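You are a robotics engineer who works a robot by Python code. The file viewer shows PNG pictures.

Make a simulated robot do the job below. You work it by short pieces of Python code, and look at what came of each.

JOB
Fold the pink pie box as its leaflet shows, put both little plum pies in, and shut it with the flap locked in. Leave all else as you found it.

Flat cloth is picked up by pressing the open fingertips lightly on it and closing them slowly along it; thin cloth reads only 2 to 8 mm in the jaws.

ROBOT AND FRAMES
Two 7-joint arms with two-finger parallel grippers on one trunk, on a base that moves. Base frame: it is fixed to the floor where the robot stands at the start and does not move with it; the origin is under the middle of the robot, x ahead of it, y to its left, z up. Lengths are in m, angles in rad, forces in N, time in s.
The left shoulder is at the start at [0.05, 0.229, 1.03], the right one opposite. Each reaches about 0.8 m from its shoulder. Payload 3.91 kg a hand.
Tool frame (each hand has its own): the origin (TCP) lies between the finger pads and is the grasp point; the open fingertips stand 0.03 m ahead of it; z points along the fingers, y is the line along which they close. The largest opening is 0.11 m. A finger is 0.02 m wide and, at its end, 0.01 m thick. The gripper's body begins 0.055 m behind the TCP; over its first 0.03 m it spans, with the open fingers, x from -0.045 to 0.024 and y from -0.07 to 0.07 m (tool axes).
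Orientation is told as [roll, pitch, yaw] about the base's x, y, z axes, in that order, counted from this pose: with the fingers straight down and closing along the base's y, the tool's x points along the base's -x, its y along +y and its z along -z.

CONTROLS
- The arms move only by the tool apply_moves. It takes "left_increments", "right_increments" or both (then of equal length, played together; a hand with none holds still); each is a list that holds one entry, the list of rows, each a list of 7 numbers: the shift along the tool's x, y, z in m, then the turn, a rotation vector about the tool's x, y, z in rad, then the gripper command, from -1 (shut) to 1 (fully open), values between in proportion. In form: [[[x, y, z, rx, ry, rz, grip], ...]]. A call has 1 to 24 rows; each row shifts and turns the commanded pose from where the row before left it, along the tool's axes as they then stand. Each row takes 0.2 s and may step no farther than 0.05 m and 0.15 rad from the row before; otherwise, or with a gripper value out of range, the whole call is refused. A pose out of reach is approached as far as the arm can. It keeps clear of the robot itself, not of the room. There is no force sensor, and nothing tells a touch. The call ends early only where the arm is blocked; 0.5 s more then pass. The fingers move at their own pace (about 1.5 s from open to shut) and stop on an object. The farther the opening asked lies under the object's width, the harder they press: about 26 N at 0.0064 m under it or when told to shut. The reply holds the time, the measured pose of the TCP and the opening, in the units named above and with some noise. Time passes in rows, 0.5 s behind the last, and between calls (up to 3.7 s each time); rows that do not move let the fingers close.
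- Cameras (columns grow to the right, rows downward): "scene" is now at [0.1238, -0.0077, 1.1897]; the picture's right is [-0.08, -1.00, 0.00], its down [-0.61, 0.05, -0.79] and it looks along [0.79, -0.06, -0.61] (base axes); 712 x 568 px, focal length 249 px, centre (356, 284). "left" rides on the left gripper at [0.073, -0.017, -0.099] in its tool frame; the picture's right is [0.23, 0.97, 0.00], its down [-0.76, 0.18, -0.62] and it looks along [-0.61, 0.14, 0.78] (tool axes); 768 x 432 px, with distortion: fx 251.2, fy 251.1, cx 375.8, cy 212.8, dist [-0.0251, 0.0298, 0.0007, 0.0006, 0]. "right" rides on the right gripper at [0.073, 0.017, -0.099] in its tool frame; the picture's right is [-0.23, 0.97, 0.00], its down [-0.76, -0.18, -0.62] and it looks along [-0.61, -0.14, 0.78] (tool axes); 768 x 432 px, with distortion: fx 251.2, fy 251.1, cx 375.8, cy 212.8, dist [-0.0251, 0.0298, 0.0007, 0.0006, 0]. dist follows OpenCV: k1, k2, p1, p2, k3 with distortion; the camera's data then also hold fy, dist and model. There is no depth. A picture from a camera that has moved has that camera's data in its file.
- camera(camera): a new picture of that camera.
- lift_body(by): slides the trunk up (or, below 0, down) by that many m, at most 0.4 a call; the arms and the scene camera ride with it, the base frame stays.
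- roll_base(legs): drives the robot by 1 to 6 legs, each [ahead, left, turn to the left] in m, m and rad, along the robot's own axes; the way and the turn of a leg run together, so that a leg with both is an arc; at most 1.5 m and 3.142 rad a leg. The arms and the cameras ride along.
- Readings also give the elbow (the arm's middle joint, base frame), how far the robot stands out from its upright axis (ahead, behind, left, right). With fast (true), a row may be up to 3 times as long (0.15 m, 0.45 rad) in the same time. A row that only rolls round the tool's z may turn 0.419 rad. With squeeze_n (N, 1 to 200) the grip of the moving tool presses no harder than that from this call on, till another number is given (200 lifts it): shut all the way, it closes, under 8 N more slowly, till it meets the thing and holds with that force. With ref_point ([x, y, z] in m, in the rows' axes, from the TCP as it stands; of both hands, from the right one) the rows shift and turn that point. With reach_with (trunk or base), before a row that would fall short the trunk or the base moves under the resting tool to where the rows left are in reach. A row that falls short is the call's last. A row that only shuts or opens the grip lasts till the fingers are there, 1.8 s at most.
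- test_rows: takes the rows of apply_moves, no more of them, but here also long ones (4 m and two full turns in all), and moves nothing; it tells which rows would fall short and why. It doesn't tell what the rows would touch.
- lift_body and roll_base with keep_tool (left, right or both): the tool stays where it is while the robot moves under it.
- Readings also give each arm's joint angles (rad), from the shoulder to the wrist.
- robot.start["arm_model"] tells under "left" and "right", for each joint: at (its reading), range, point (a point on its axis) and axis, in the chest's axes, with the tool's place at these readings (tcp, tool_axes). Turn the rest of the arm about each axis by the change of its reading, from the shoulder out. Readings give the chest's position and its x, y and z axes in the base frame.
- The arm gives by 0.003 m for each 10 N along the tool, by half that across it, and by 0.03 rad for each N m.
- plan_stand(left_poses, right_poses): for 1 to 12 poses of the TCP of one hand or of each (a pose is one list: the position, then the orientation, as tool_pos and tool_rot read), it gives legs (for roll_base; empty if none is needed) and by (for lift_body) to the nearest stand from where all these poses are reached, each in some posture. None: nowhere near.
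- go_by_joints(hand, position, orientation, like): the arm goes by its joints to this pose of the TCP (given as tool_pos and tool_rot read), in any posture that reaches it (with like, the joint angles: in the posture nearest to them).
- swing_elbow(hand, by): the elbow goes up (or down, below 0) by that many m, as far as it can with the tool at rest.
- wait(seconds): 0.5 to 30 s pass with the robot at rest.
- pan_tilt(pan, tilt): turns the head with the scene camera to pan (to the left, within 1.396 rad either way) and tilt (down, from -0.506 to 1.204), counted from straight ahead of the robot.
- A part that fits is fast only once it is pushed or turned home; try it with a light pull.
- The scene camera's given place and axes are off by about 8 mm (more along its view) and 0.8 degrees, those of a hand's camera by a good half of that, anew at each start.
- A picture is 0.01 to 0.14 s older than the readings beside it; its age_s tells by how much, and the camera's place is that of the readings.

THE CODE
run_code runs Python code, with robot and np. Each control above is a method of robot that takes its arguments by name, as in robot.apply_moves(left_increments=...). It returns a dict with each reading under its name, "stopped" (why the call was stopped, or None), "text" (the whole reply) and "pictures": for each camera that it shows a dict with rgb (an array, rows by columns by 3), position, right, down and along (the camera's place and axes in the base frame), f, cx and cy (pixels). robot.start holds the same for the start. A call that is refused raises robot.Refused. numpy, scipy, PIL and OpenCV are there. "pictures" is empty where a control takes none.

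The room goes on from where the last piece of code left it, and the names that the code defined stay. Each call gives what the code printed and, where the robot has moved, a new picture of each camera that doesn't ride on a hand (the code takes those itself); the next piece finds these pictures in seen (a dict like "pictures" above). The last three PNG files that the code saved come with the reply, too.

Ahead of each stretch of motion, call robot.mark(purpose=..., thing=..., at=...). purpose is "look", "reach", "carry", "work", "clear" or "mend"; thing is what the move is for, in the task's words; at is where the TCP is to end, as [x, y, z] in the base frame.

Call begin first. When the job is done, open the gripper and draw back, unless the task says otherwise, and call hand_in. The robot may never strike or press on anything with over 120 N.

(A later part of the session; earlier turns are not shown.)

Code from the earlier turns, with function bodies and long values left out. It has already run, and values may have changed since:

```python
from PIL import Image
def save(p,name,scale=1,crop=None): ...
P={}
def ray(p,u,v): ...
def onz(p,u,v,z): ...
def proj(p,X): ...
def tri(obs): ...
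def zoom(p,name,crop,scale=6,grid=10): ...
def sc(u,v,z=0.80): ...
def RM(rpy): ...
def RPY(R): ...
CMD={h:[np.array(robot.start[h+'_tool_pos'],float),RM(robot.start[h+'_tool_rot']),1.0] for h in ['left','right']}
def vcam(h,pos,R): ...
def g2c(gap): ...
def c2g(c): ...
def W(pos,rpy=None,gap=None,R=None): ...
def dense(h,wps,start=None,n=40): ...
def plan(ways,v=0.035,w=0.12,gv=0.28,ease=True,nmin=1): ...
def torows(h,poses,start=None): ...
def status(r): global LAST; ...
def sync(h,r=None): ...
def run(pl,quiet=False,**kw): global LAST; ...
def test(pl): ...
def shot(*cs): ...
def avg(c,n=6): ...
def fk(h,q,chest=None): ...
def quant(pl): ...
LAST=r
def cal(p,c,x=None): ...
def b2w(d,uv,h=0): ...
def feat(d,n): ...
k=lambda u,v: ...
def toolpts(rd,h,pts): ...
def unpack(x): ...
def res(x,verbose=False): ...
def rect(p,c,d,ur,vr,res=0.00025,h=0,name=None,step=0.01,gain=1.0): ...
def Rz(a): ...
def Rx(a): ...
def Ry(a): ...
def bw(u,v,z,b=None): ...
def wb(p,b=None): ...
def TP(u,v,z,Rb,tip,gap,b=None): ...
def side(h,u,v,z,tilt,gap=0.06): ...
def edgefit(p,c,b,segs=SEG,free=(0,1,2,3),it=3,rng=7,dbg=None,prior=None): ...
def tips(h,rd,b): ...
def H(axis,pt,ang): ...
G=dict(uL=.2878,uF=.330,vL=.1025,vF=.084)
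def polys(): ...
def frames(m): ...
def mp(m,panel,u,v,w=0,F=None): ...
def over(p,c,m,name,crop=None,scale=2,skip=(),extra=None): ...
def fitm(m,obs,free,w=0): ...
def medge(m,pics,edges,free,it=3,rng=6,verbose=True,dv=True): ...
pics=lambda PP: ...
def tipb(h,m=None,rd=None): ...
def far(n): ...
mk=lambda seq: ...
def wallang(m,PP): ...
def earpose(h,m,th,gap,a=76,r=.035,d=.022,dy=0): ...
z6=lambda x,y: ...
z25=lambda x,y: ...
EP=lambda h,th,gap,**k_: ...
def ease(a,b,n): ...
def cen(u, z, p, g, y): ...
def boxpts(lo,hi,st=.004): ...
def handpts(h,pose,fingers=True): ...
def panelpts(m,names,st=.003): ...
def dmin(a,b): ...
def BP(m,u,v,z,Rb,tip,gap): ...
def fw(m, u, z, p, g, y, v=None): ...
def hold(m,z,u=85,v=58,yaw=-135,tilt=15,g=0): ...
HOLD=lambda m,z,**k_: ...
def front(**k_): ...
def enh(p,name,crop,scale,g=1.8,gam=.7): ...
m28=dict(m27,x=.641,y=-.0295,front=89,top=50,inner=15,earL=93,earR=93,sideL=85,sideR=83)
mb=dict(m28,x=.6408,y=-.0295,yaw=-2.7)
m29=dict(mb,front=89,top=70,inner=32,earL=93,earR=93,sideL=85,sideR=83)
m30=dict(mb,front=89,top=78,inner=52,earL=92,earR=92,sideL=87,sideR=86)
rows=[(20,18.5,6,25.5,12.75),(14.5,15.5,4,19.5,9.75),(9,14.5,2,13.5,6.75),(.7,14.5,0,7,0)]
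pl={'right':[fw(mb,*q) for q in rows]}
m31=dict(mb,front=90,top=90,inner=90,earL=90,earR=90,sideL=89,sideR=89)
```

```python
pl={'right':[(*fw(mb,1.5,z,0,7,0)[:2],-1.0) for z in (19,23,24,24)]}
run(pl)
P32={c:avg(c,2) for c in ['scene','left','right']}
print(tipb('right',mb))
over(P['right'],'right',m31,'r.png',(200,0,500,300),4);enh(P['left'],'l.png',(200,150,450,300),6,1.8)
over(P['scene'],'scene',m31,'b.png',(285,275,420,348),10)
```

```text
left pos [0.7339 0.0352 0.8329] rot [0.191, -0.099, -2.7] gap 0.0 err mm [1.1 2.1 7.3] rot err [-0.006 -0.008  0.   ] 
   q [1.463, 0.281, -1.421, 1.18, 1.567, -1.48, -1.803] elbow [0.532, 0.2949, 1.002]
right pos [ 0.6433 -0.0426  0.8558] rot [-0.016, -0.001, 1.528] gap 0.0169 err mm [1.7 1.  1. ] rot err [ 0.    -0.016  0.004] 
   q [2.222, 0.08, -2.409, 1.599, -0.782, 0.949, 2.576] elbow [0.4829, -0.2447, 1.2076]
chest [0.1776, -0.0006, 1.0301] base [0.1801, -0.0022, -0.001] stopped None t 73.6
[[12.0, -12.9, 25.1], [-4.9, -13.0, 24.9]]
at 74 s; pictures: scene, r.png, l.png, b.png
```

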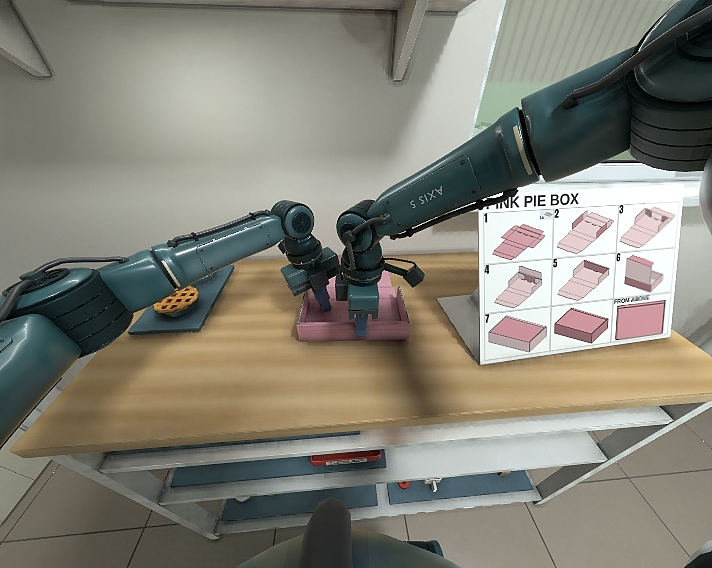

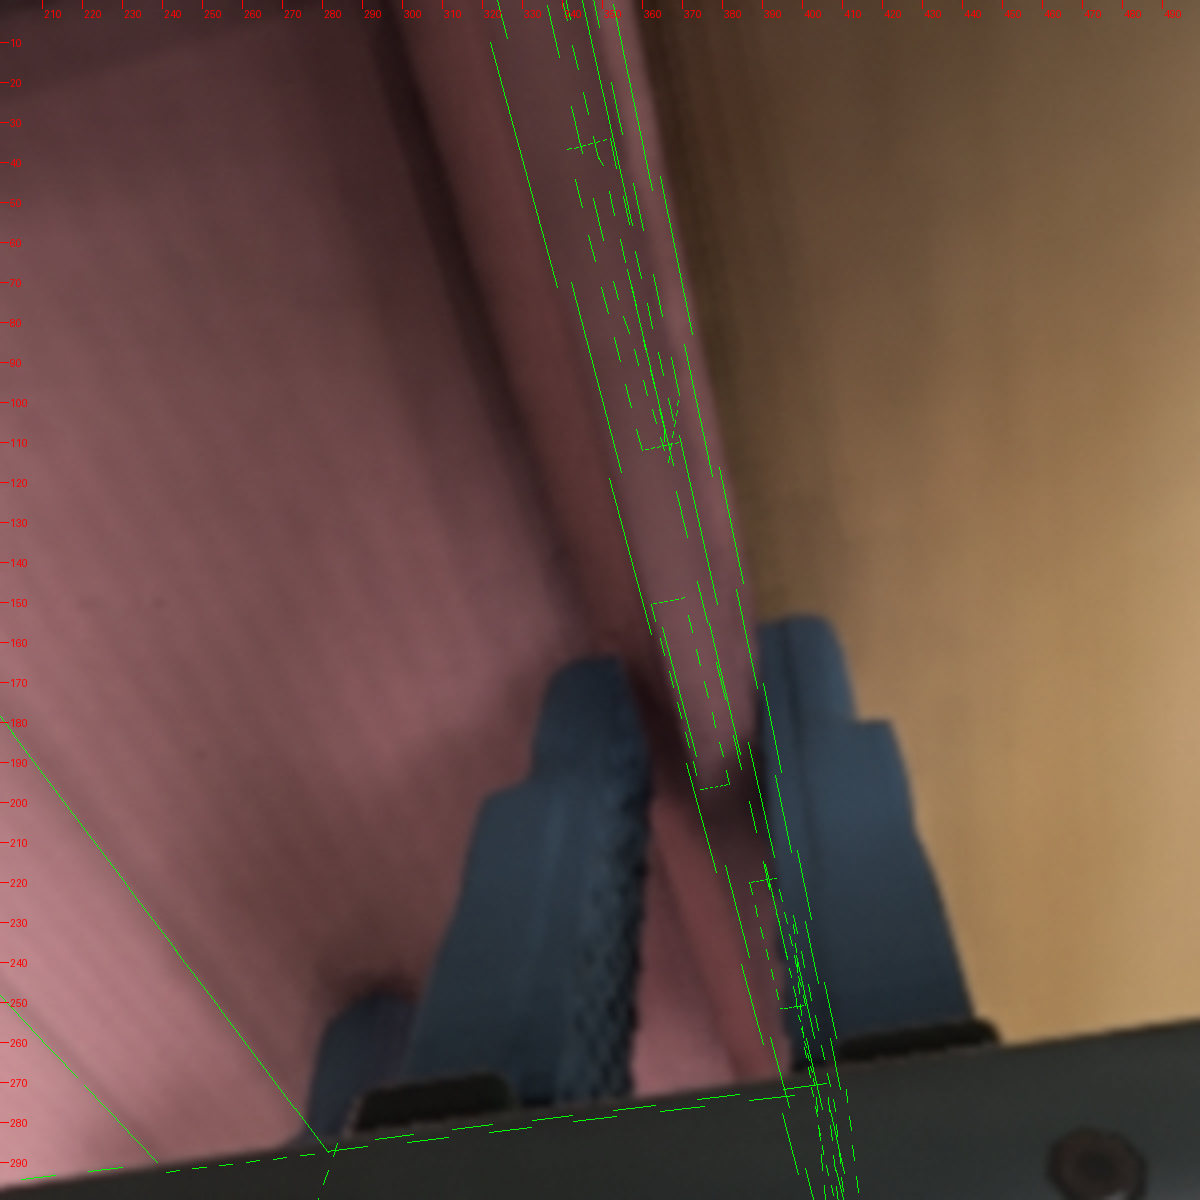

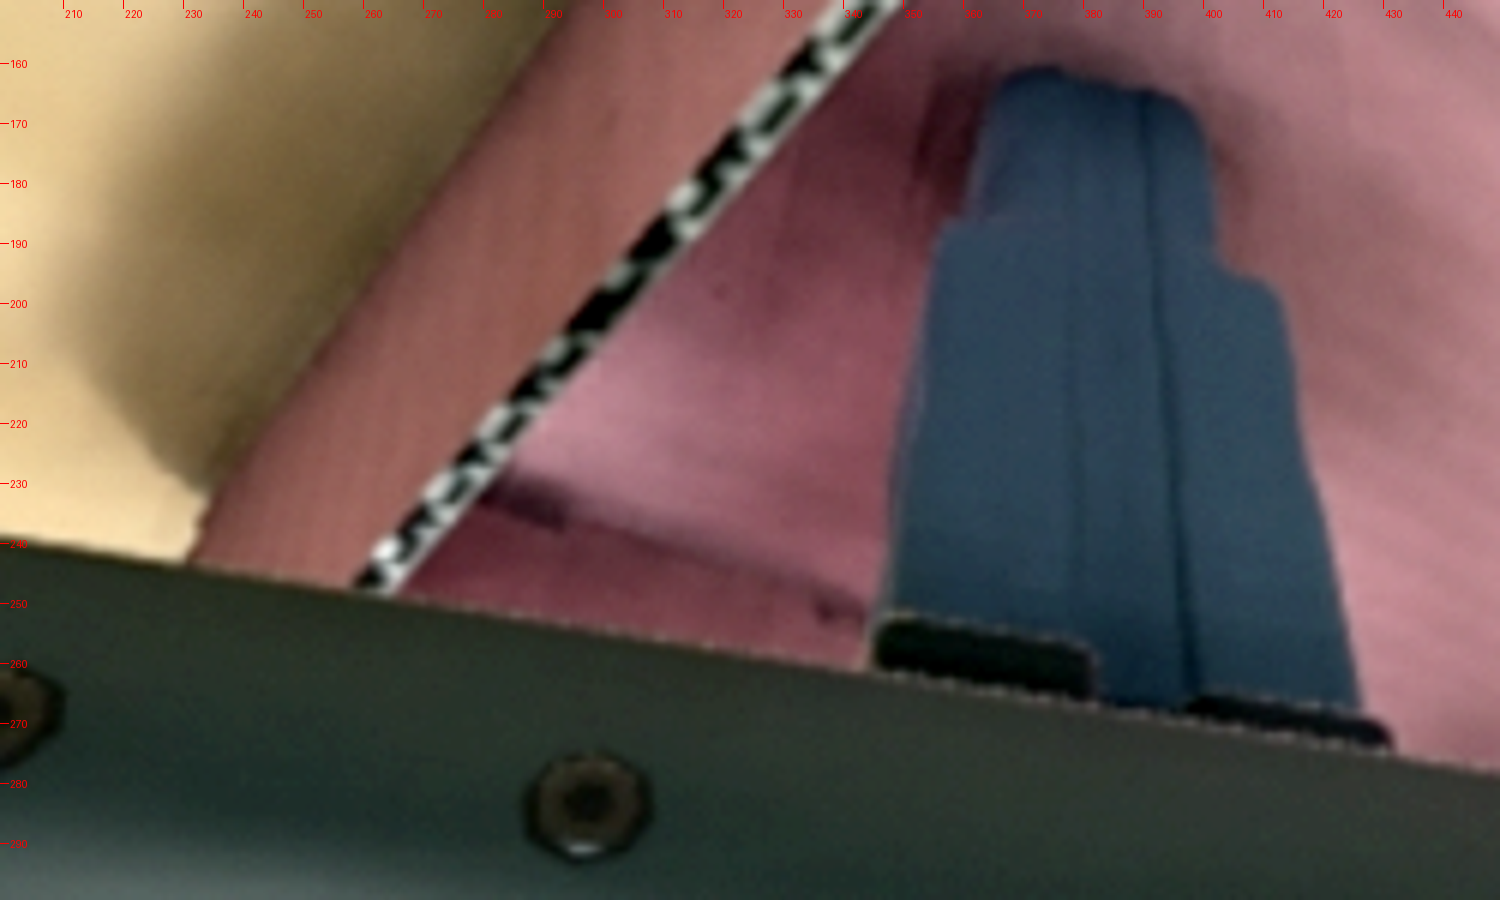

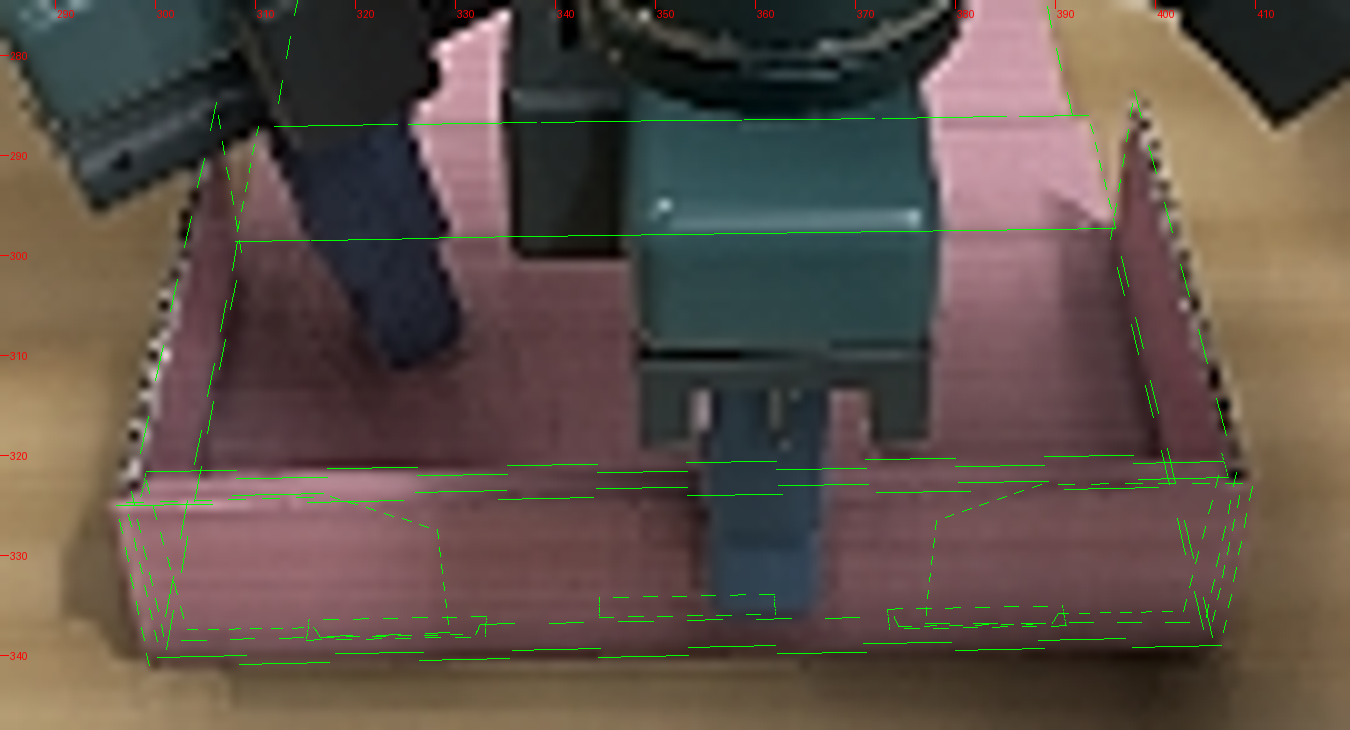

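```python
rows=[(19,23,-1,26,13,-17),(22,17,-5,31,15.5,-23),(23,10,-8,35,17.5,-29),(23,4,-10,35,17.5,-32)]
ps=[fw(mb,*q[:5],v=q[5]) for q in rows]
HL=handpts('left',(np.array(LAST['left_tool_pos']),RM(LAST['left_tool_rot']),-1))
print([dmin(HL,handpts('right',p)) for p in ps])
pl={'right':ps};r=test(pl)
if 'short' not in r['text']:
    robot.mark(purpose='mend',thing='inner wall of the pink pie box',at=list(pl['right'][-1][0]))
    run(pl)
    P33={c:avg(c,2) for c in ['scene','left','right']}
    print(tipb('right',mb))
    m33=dict(m31,front=88,top=105,inner=51)
    over(P['right'],'right',m33,'r.png',(200,0,500,300),4);enh(P['left'],'l.png',(200,150,450,300),6,1.8)
    over(P['scene'],'scene',m33,'b.png',(285,275,420,348),10)
```

```text
[20, 17, 16, 16]
4 rows; every row is in reach
left pos [0.7338 0.0351 0.8324] rot [0.191, -0.099, -2.7] gap 0.0 err mm [1.  2.  6.8] rot err [-0.006 -0.008  0.   ] 
   q [1.461, 0.279, -1.421, 1.178, 1.567, -1.478, -1.803] elbow [0.5273, 0.2938, 1.0011]
right pos [ 0.6502 -0.0612  0.8408] rot [0.17, 0.003, 1.527] gap 0.0356 err mm [-0.1  0.8  3.4] rot err [-0.003 -0.004  0.003] 
   q [2.053, 0.164, -2.316, 1.438, -0.778, 1.176, 2.464] elbow [0.5097, -0.266, 1.1618]
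chest [0.1772, -0.0007, 1.03] base [0.1802, -0.0022, -0.001] stopped None t 75.2
[[23.4, -31.3, 7.4], [-11.7, -31.4, 13.4]]
at 75 s; pictures: scene, r.png, l.png, b.png
```

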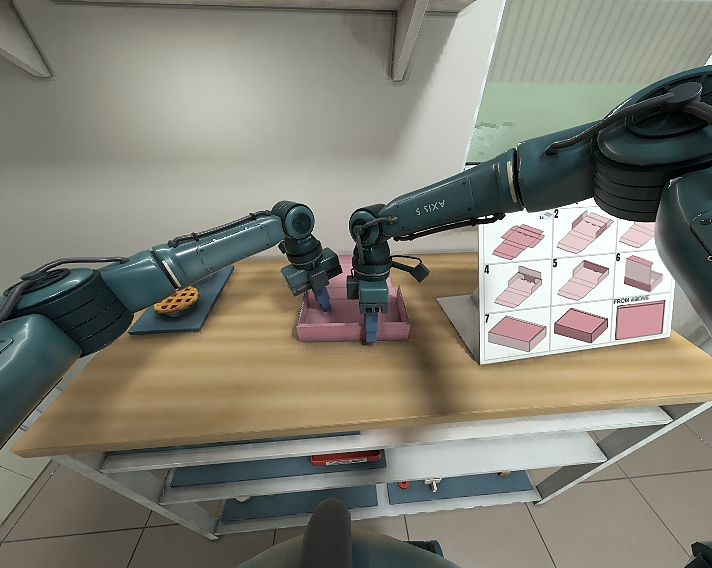

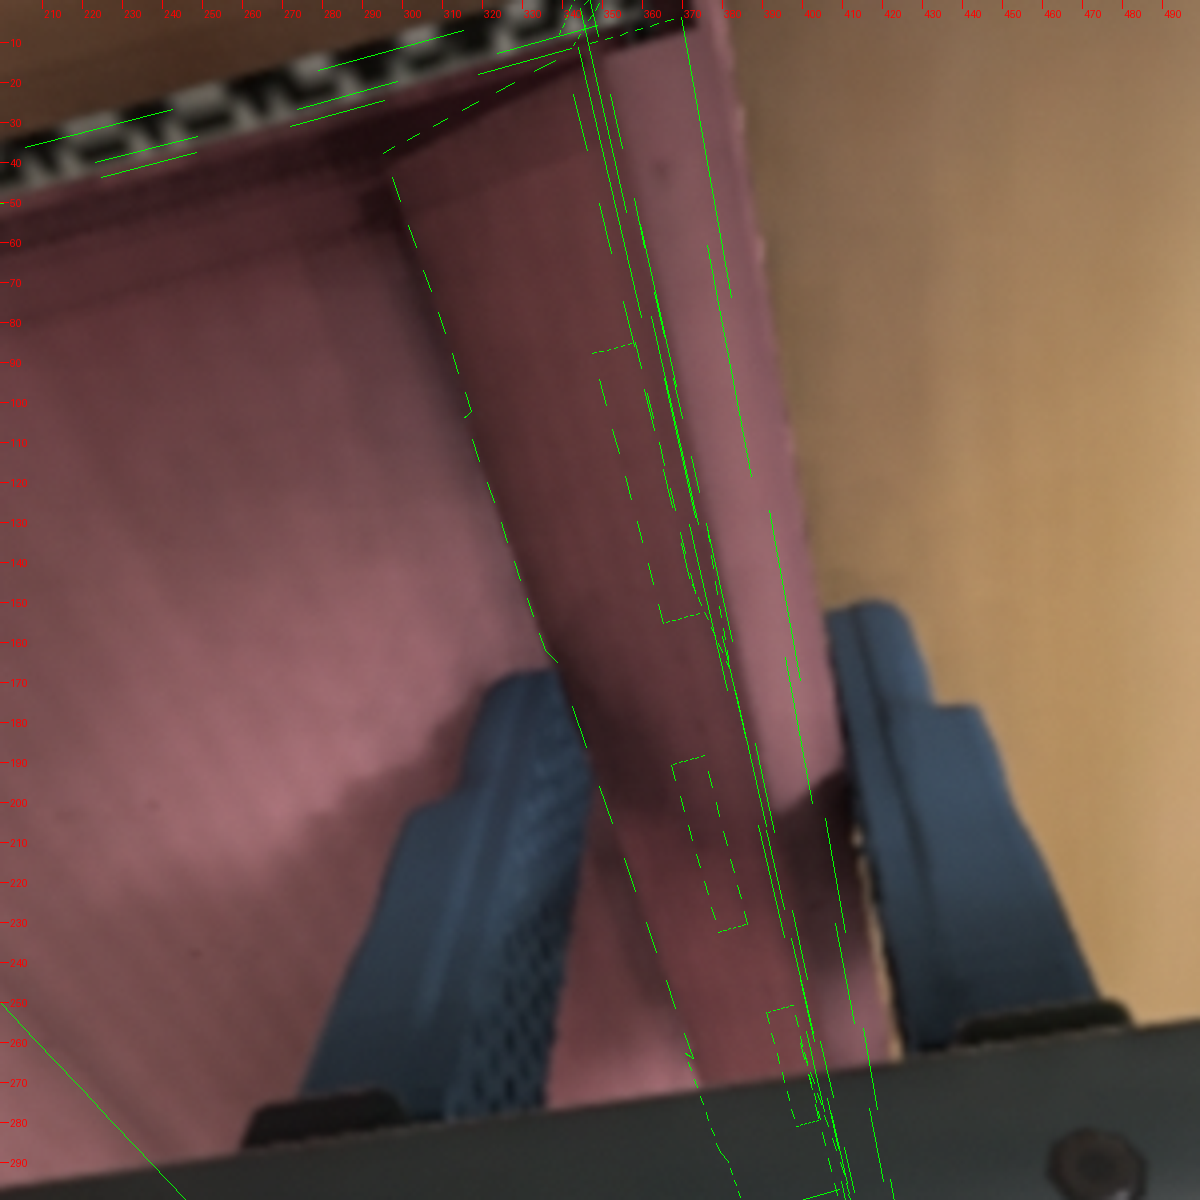

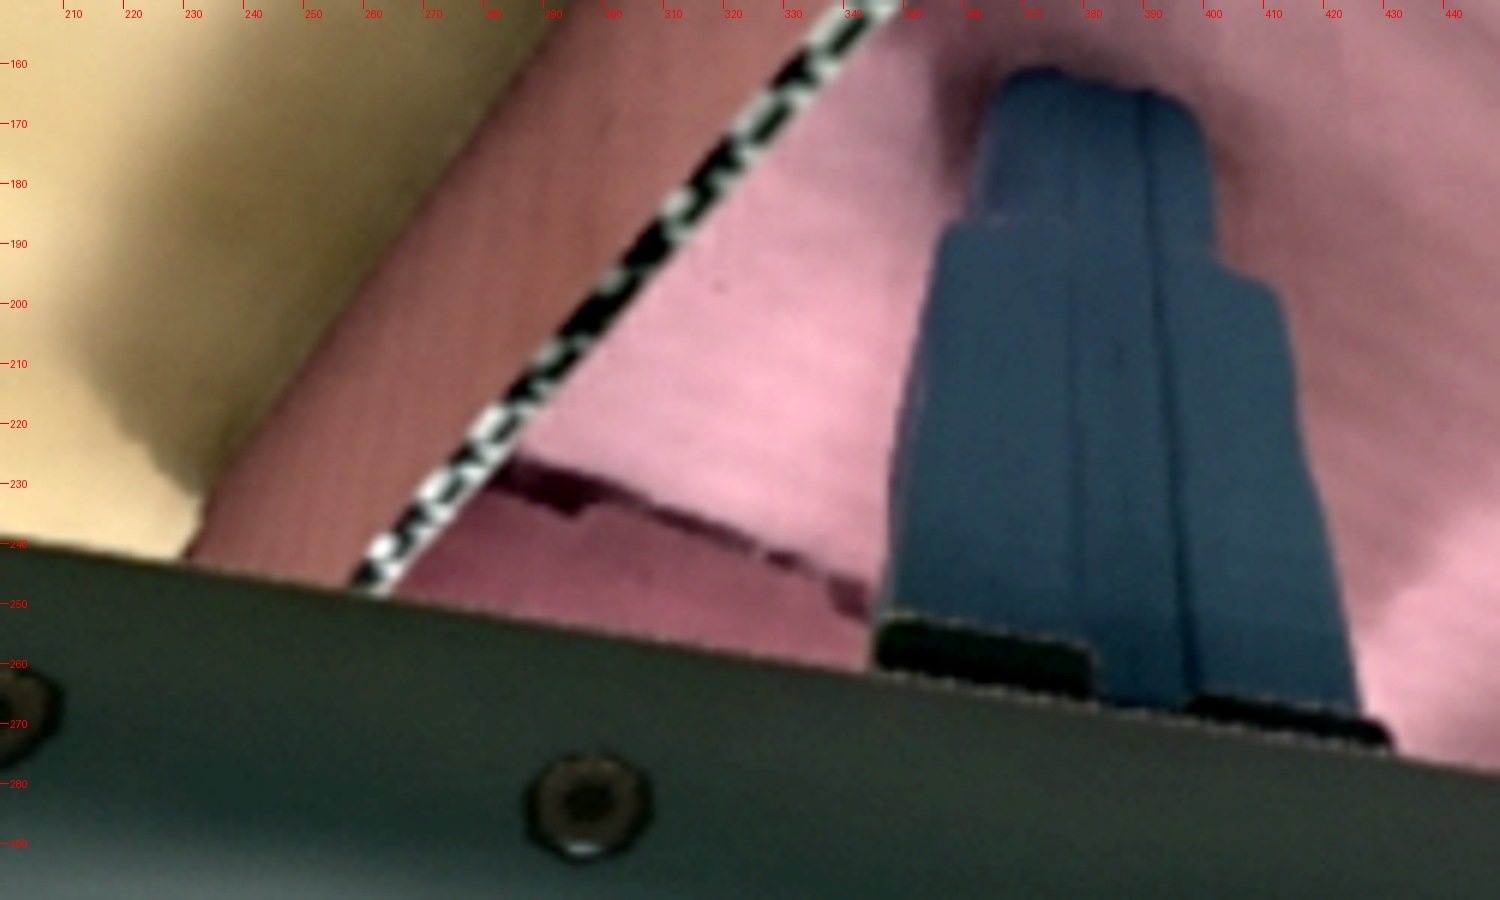

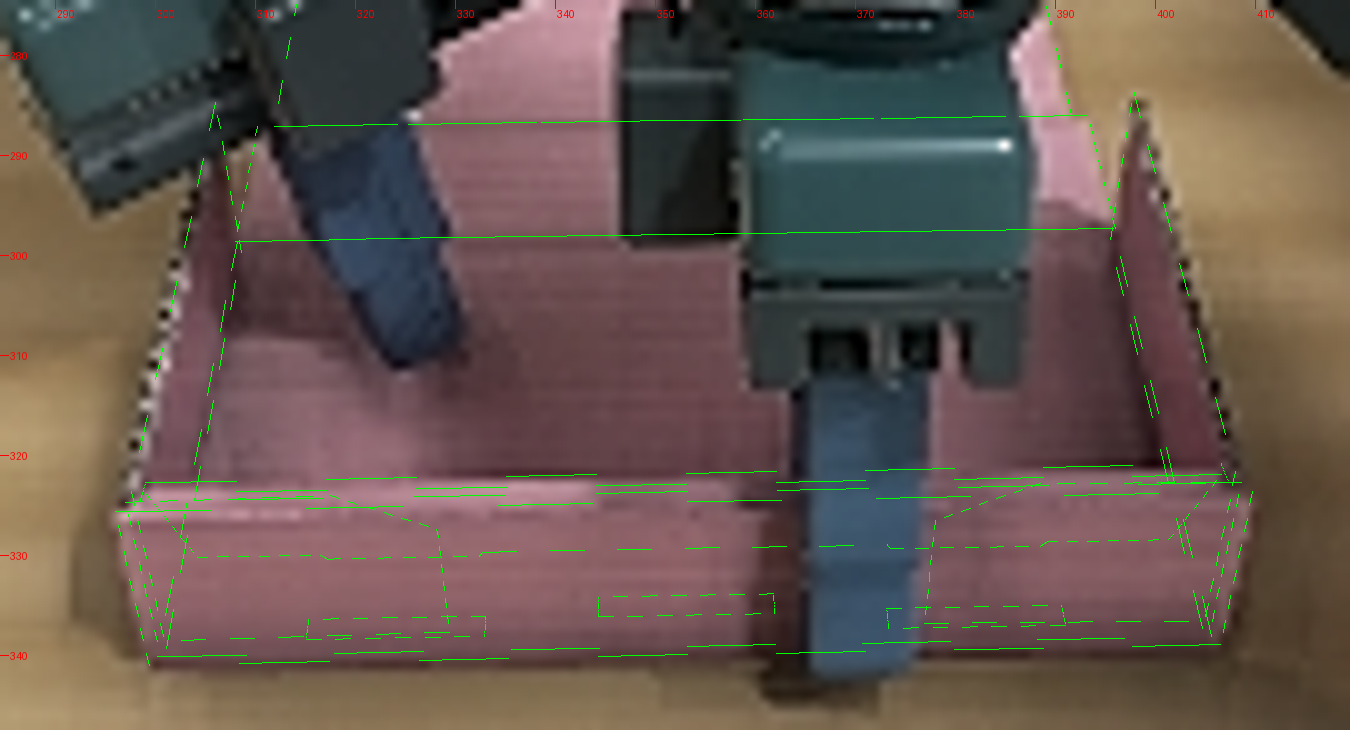

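```python
import inspect
print(mb)
print({h:(np.round(CMD[h][0],4),np.round(RPY(CMD[h][1]),3),CMD[h][2]) for h in CMD})
print(LAST['text'])
```

```text
{'x': 0.6408, 'y': -0.0295, 'z': 0.8008, 'yaw': -2.7, 'pitch': 0, 'roll': 0, 'sideL': 85, 'sideR': 83, 'earL': 93, 'earR': 93, 'front': 89, 'top': 50, 'inner': 15, 'back': 0, 'lid': 0, 'flap': 0}
{'left': (array([0.7328, 0.0331, 0.8256]), array([ 0.182, -0.104, -2.699]), np.float64(-1.0)), 'right': (array([ 0.6503, -0.062 ,  0.8374]), array([0.175, 0.   , 1.524]), -0.36363636363636354)}
clock: 75.2
left_tool_pos: [0.7338, 0.0351, 0.8324]
left_tool_rot: [0.191, -0.099, -2.7]
left_finger_gap: 0.0
left_joint angles: [1.461, 0.279, -1.421, 1.178, 1.567, -1.478, -1.803]
left_elbow: [0.5273, 0.2938, 1.0011]
right_tool_pos: [0.6502, -0.0612, 0.8408]
right_tool_rot: [0.17, 0.003, 1.527]
right_finger_gap: 0.0356
right_joint angles: [2.053, 0.164, -2.316, 1.438, -0.778, 1.176, 2.464]
right_elbow: [0.5097, -0.266, 1.1618]
right joints allow a turn about the tool's z of: [0.698, -5.585]
trunk travel left (down, up): [-0.25, 0.253]
robot x, y, heading: [0.1802, -0.0022, -0.001]
stands out: [0.64, 0.295, 0.363, 0.335]
chest position: [0.1772, -0.0007, 1.03]
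chest axes: [[1.0, -0.0033, 0.0014], [0.0033, 1.0, -0.0001], [-0.0014, 0.0001, 1.0]]
head pan, tilt: [-0.082, 0.658]
at 75 s; pictures: none, as the robot has not moved
```

```python
shot()
zoom(P['scene'],'s.png',(200,150,560,420),3)
Image.fromarray(np.asarray(P['left']['rgb'])).resize((1536,864),Image.BICUBIC).save('l.png')
Image.fromarray(np.asarray(P['right']['rgb'])).resize((1536,864),Image.BICUBIC).save('r.png')
print(tipb('right',mb),tipb('left',mb))
print(G)
```

```text
[[23.4, -31.3, 7.4], [-11.7, -31.4, 13.4]] [[90.0, 62.5, 2.3], [90.0, 62.5, 2.3]]
{'uL': 0.2878, 'uF': 0.33, 'vL': 0.1025, 'vF': 0.084}
at 75 s; pictures: s.png, l.png, r.png
```

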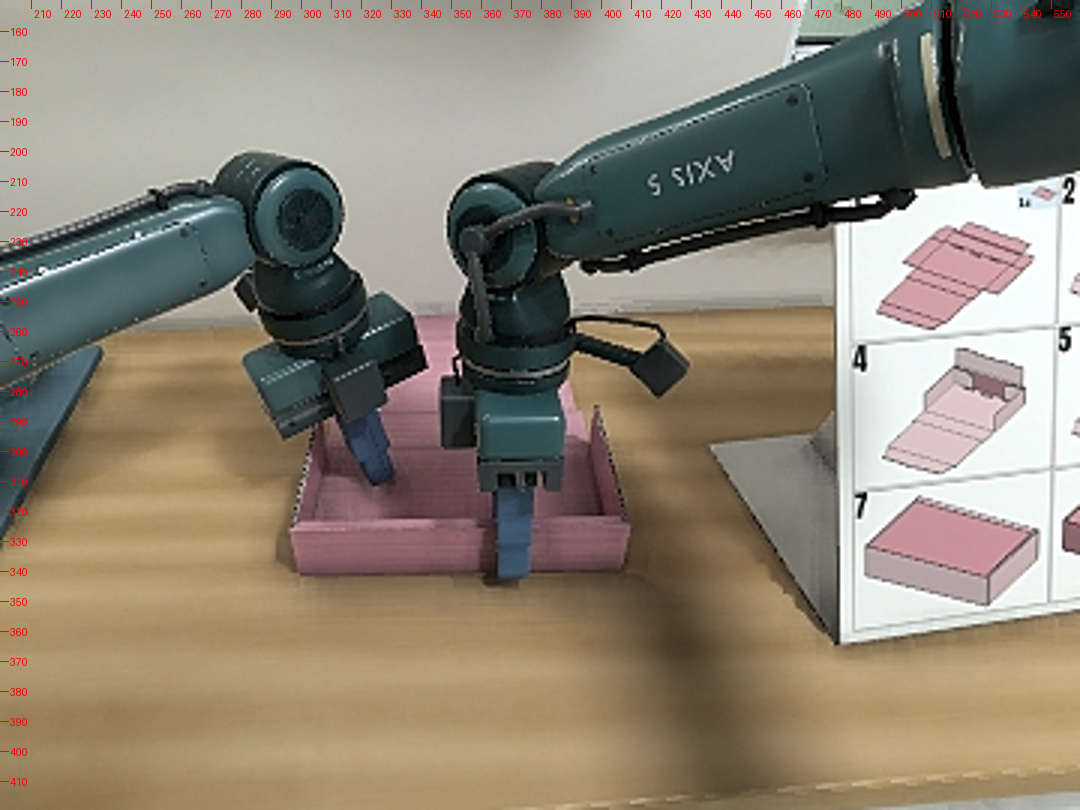

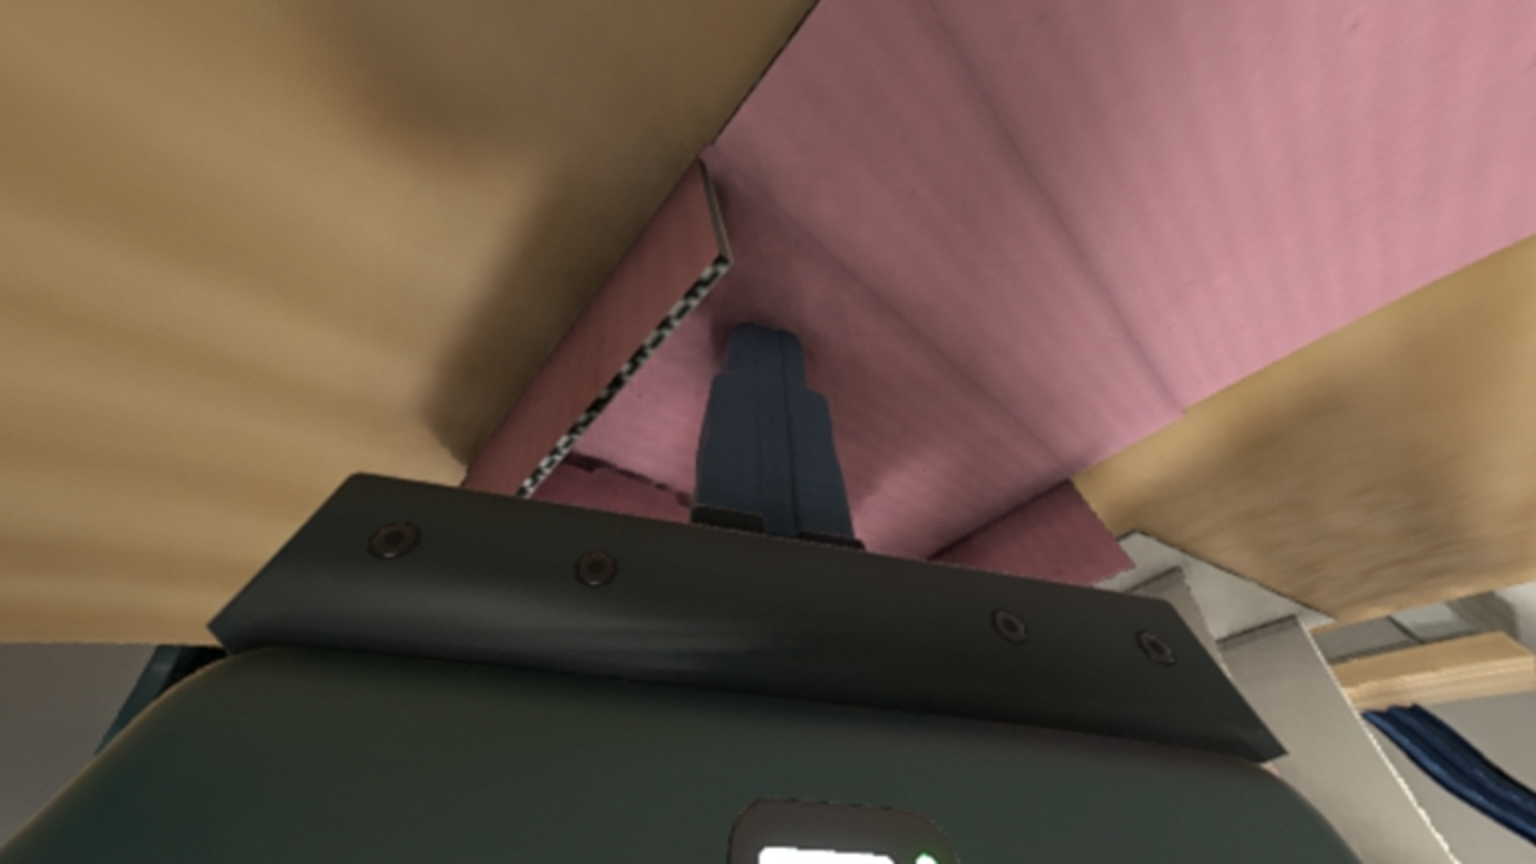

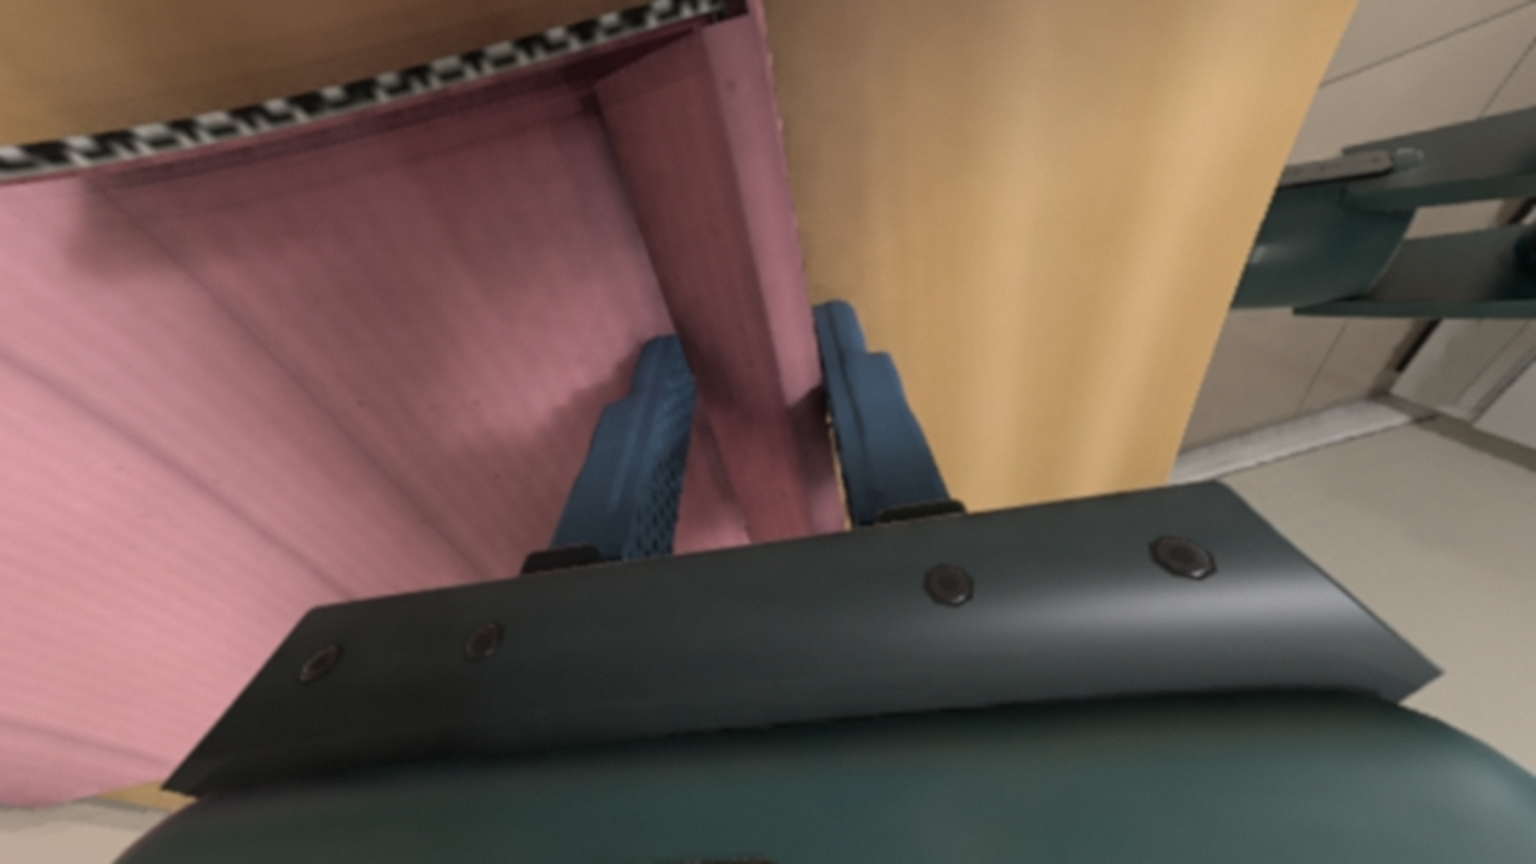

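```python
ks=[(20,4.5,-9.5,30.5),(16.5,4.8,-9,26),(11.5,5,-7,19.5),(7,5,-4,12.5)]
rows=[fw(mb,u,z,p,g,g/2,v=-32) for u,z,p,g in ks]
pl={'right':[rows[0],rows[0],rows[1],rows[1],rows[2],rows[2],rows[3],rows[3]]}
# smooth positions: interpolate pose, grip steps at >=5mm
seq=[(21.5,4.2,-9.8,30),(19.5,4.5,-9.5,30),(17,4.8,-9,25),(14.5,5,-8,25),(12,5,-7,19),(9.5,5,-5.5,19),(7.5,5,-4,12),(6,5,-3,12)]
gs=[32.5,30,27,24,20.5,17,13.5,11]
pl={'right':[ (lambda w:(w[0],w[1],g2c(gc/1000)))(fw(mb,u,z,p,g,g/2,v=-32)) for (u,z,p,gc),g in zip(seq,gs)]}
w=fw(mb,0.5,5,-2,9,0,v=-32);pl['right']+= [(w[0],w[1],-1.0)]*3
r=test(pl)
robot.mark(purpose='work',thing='inner wall of the pie box',at=[float(x) for x in w[0]])
r=run(pl); print(tipb('right',mb))
shot()
zoom(P['scene'],'s.png',(270,240,450,375),6)
Image.fromarray(np.asarray(P['left']['rgb'])).resize((1536,864),Image.BICUBIC).save('l.png')
Image.fromarray(np.asarray(P['right']['rgb'])).resize((1536,864),Image.BICUBIC).save('r.png')
```

```text
11 rows; every row is in reach
left pos [0.734  0.0352 0.8324] rot [0.193, -0.096, -2.7] gap 0.0 err mm [1.2 2.1 6.8] rot err [-0.006 -0.012  0.   ] 
   q [1.459, 0.279, -1.422, 1.178, 1.564, -1.475, -1.805] elbow [0.5322, 0.2924, 1.0015]
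right pos [ 0.6389 -0.0614  0.8426] rot [0.023, 0.004, 1.529] gap 0.0086 err mm [-1.9  0.1  6.8] rot err [-0.005 -0.012  0.005] 
   q [2.115, 0.197, -2.313, 1.614, -0.941, 1.035, 2.63] elbow [0.4971, -0.2752, 1.1799]
chest [0.1766, 0.0001, 1.031] base [0.1802, -0.0022, -0.001] stopped None t 78.0
[[3.2, -32.1, 11.7], [-5.4, -32.1, 11.9]]
at 78 s; pictures: scene, s.png, l.png, r.png
```

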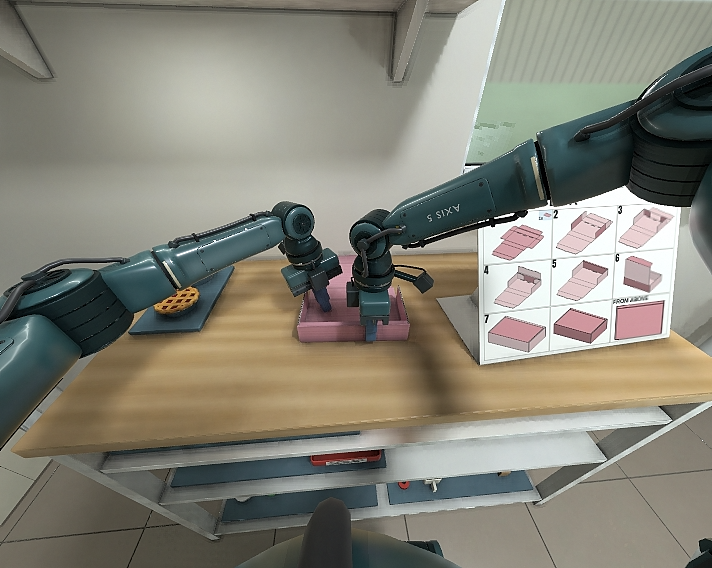

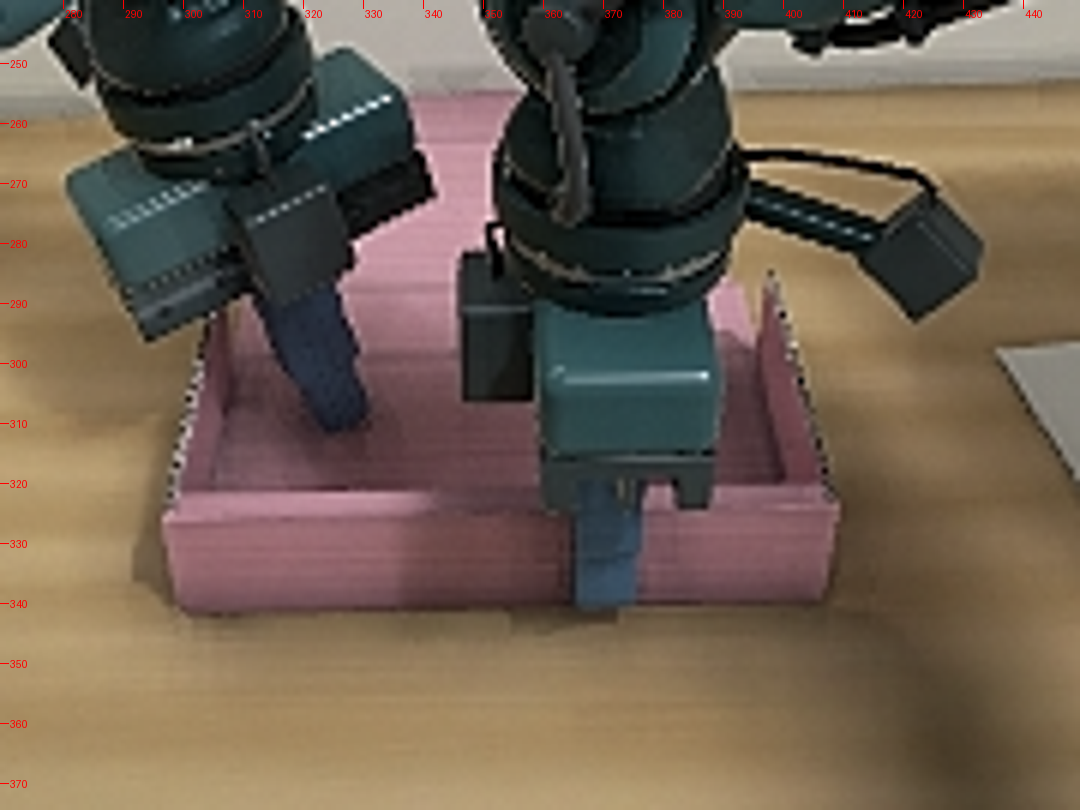

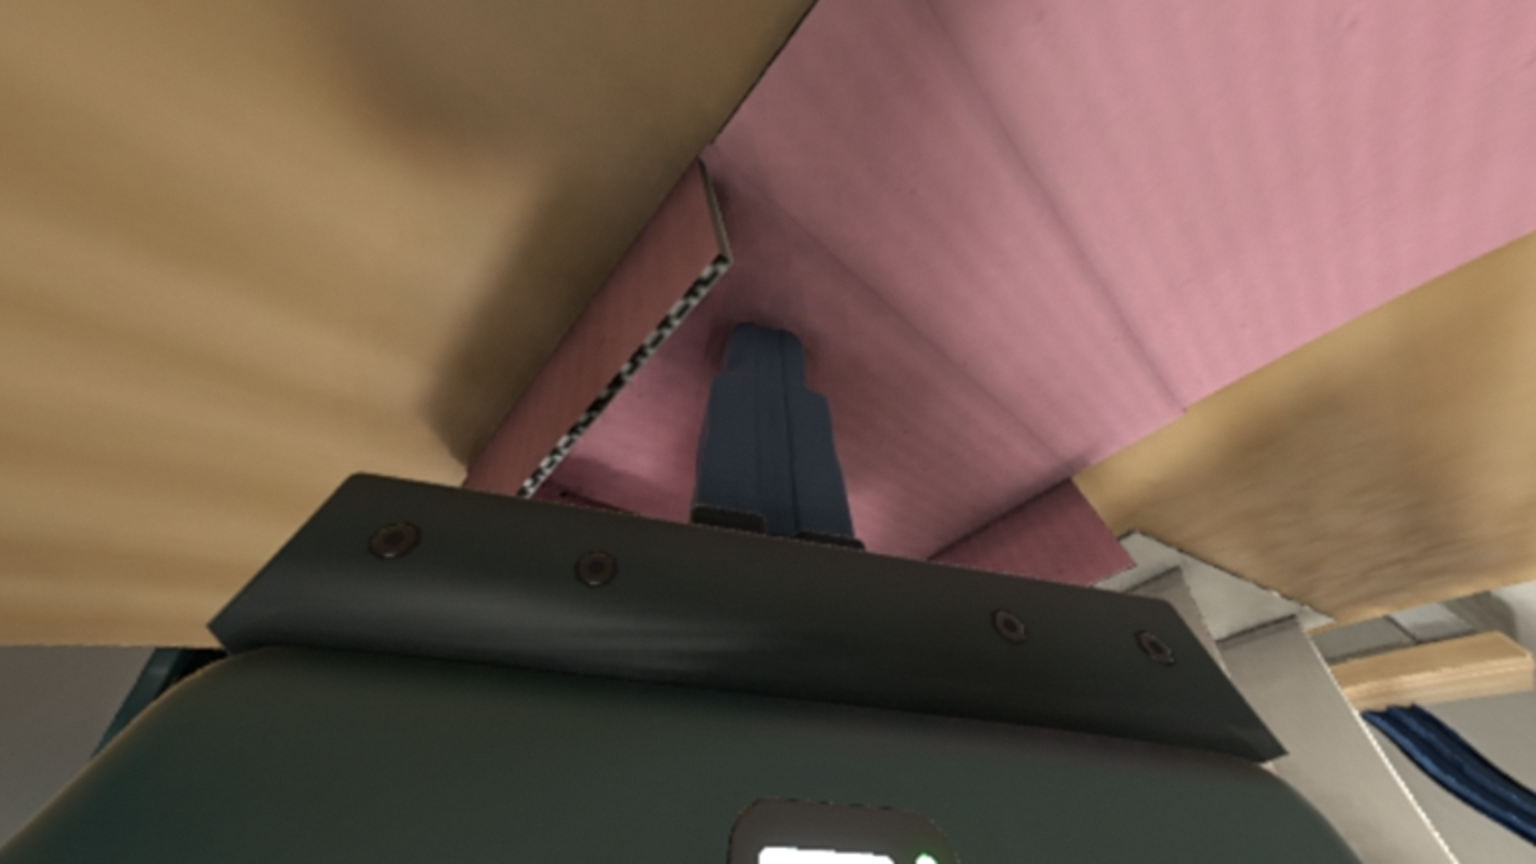

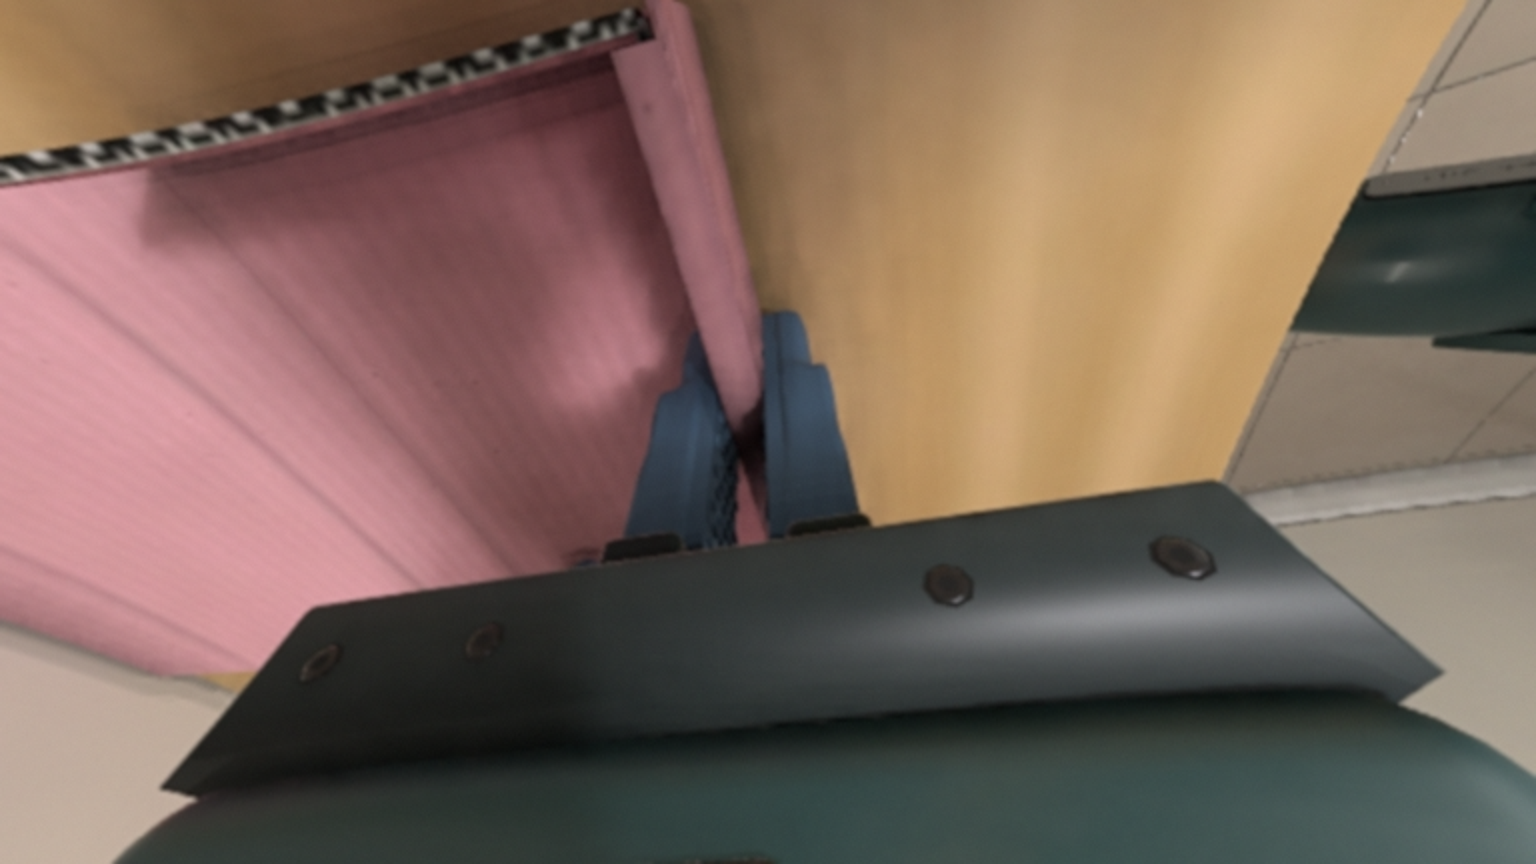

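```python
pl_=avg('left',6);pr_=avg('right',4);ps_=avg('scene',6)
m=dict(mb);m.update(sideL=90,sideR=90,earL=90,earR=90,front=90,top=90,inner=90);mC=m
enh(pl_,'a.png',(250,205,370,275),10,2.2)
over(pl_,'left',mC,'b.png',(250,205,370,275),10)
over(ps_,'scene',mC,'c.png',(280,270,430,360),8)
```

```text
at 78 s; pictures: a.png, b.png, c.png
```

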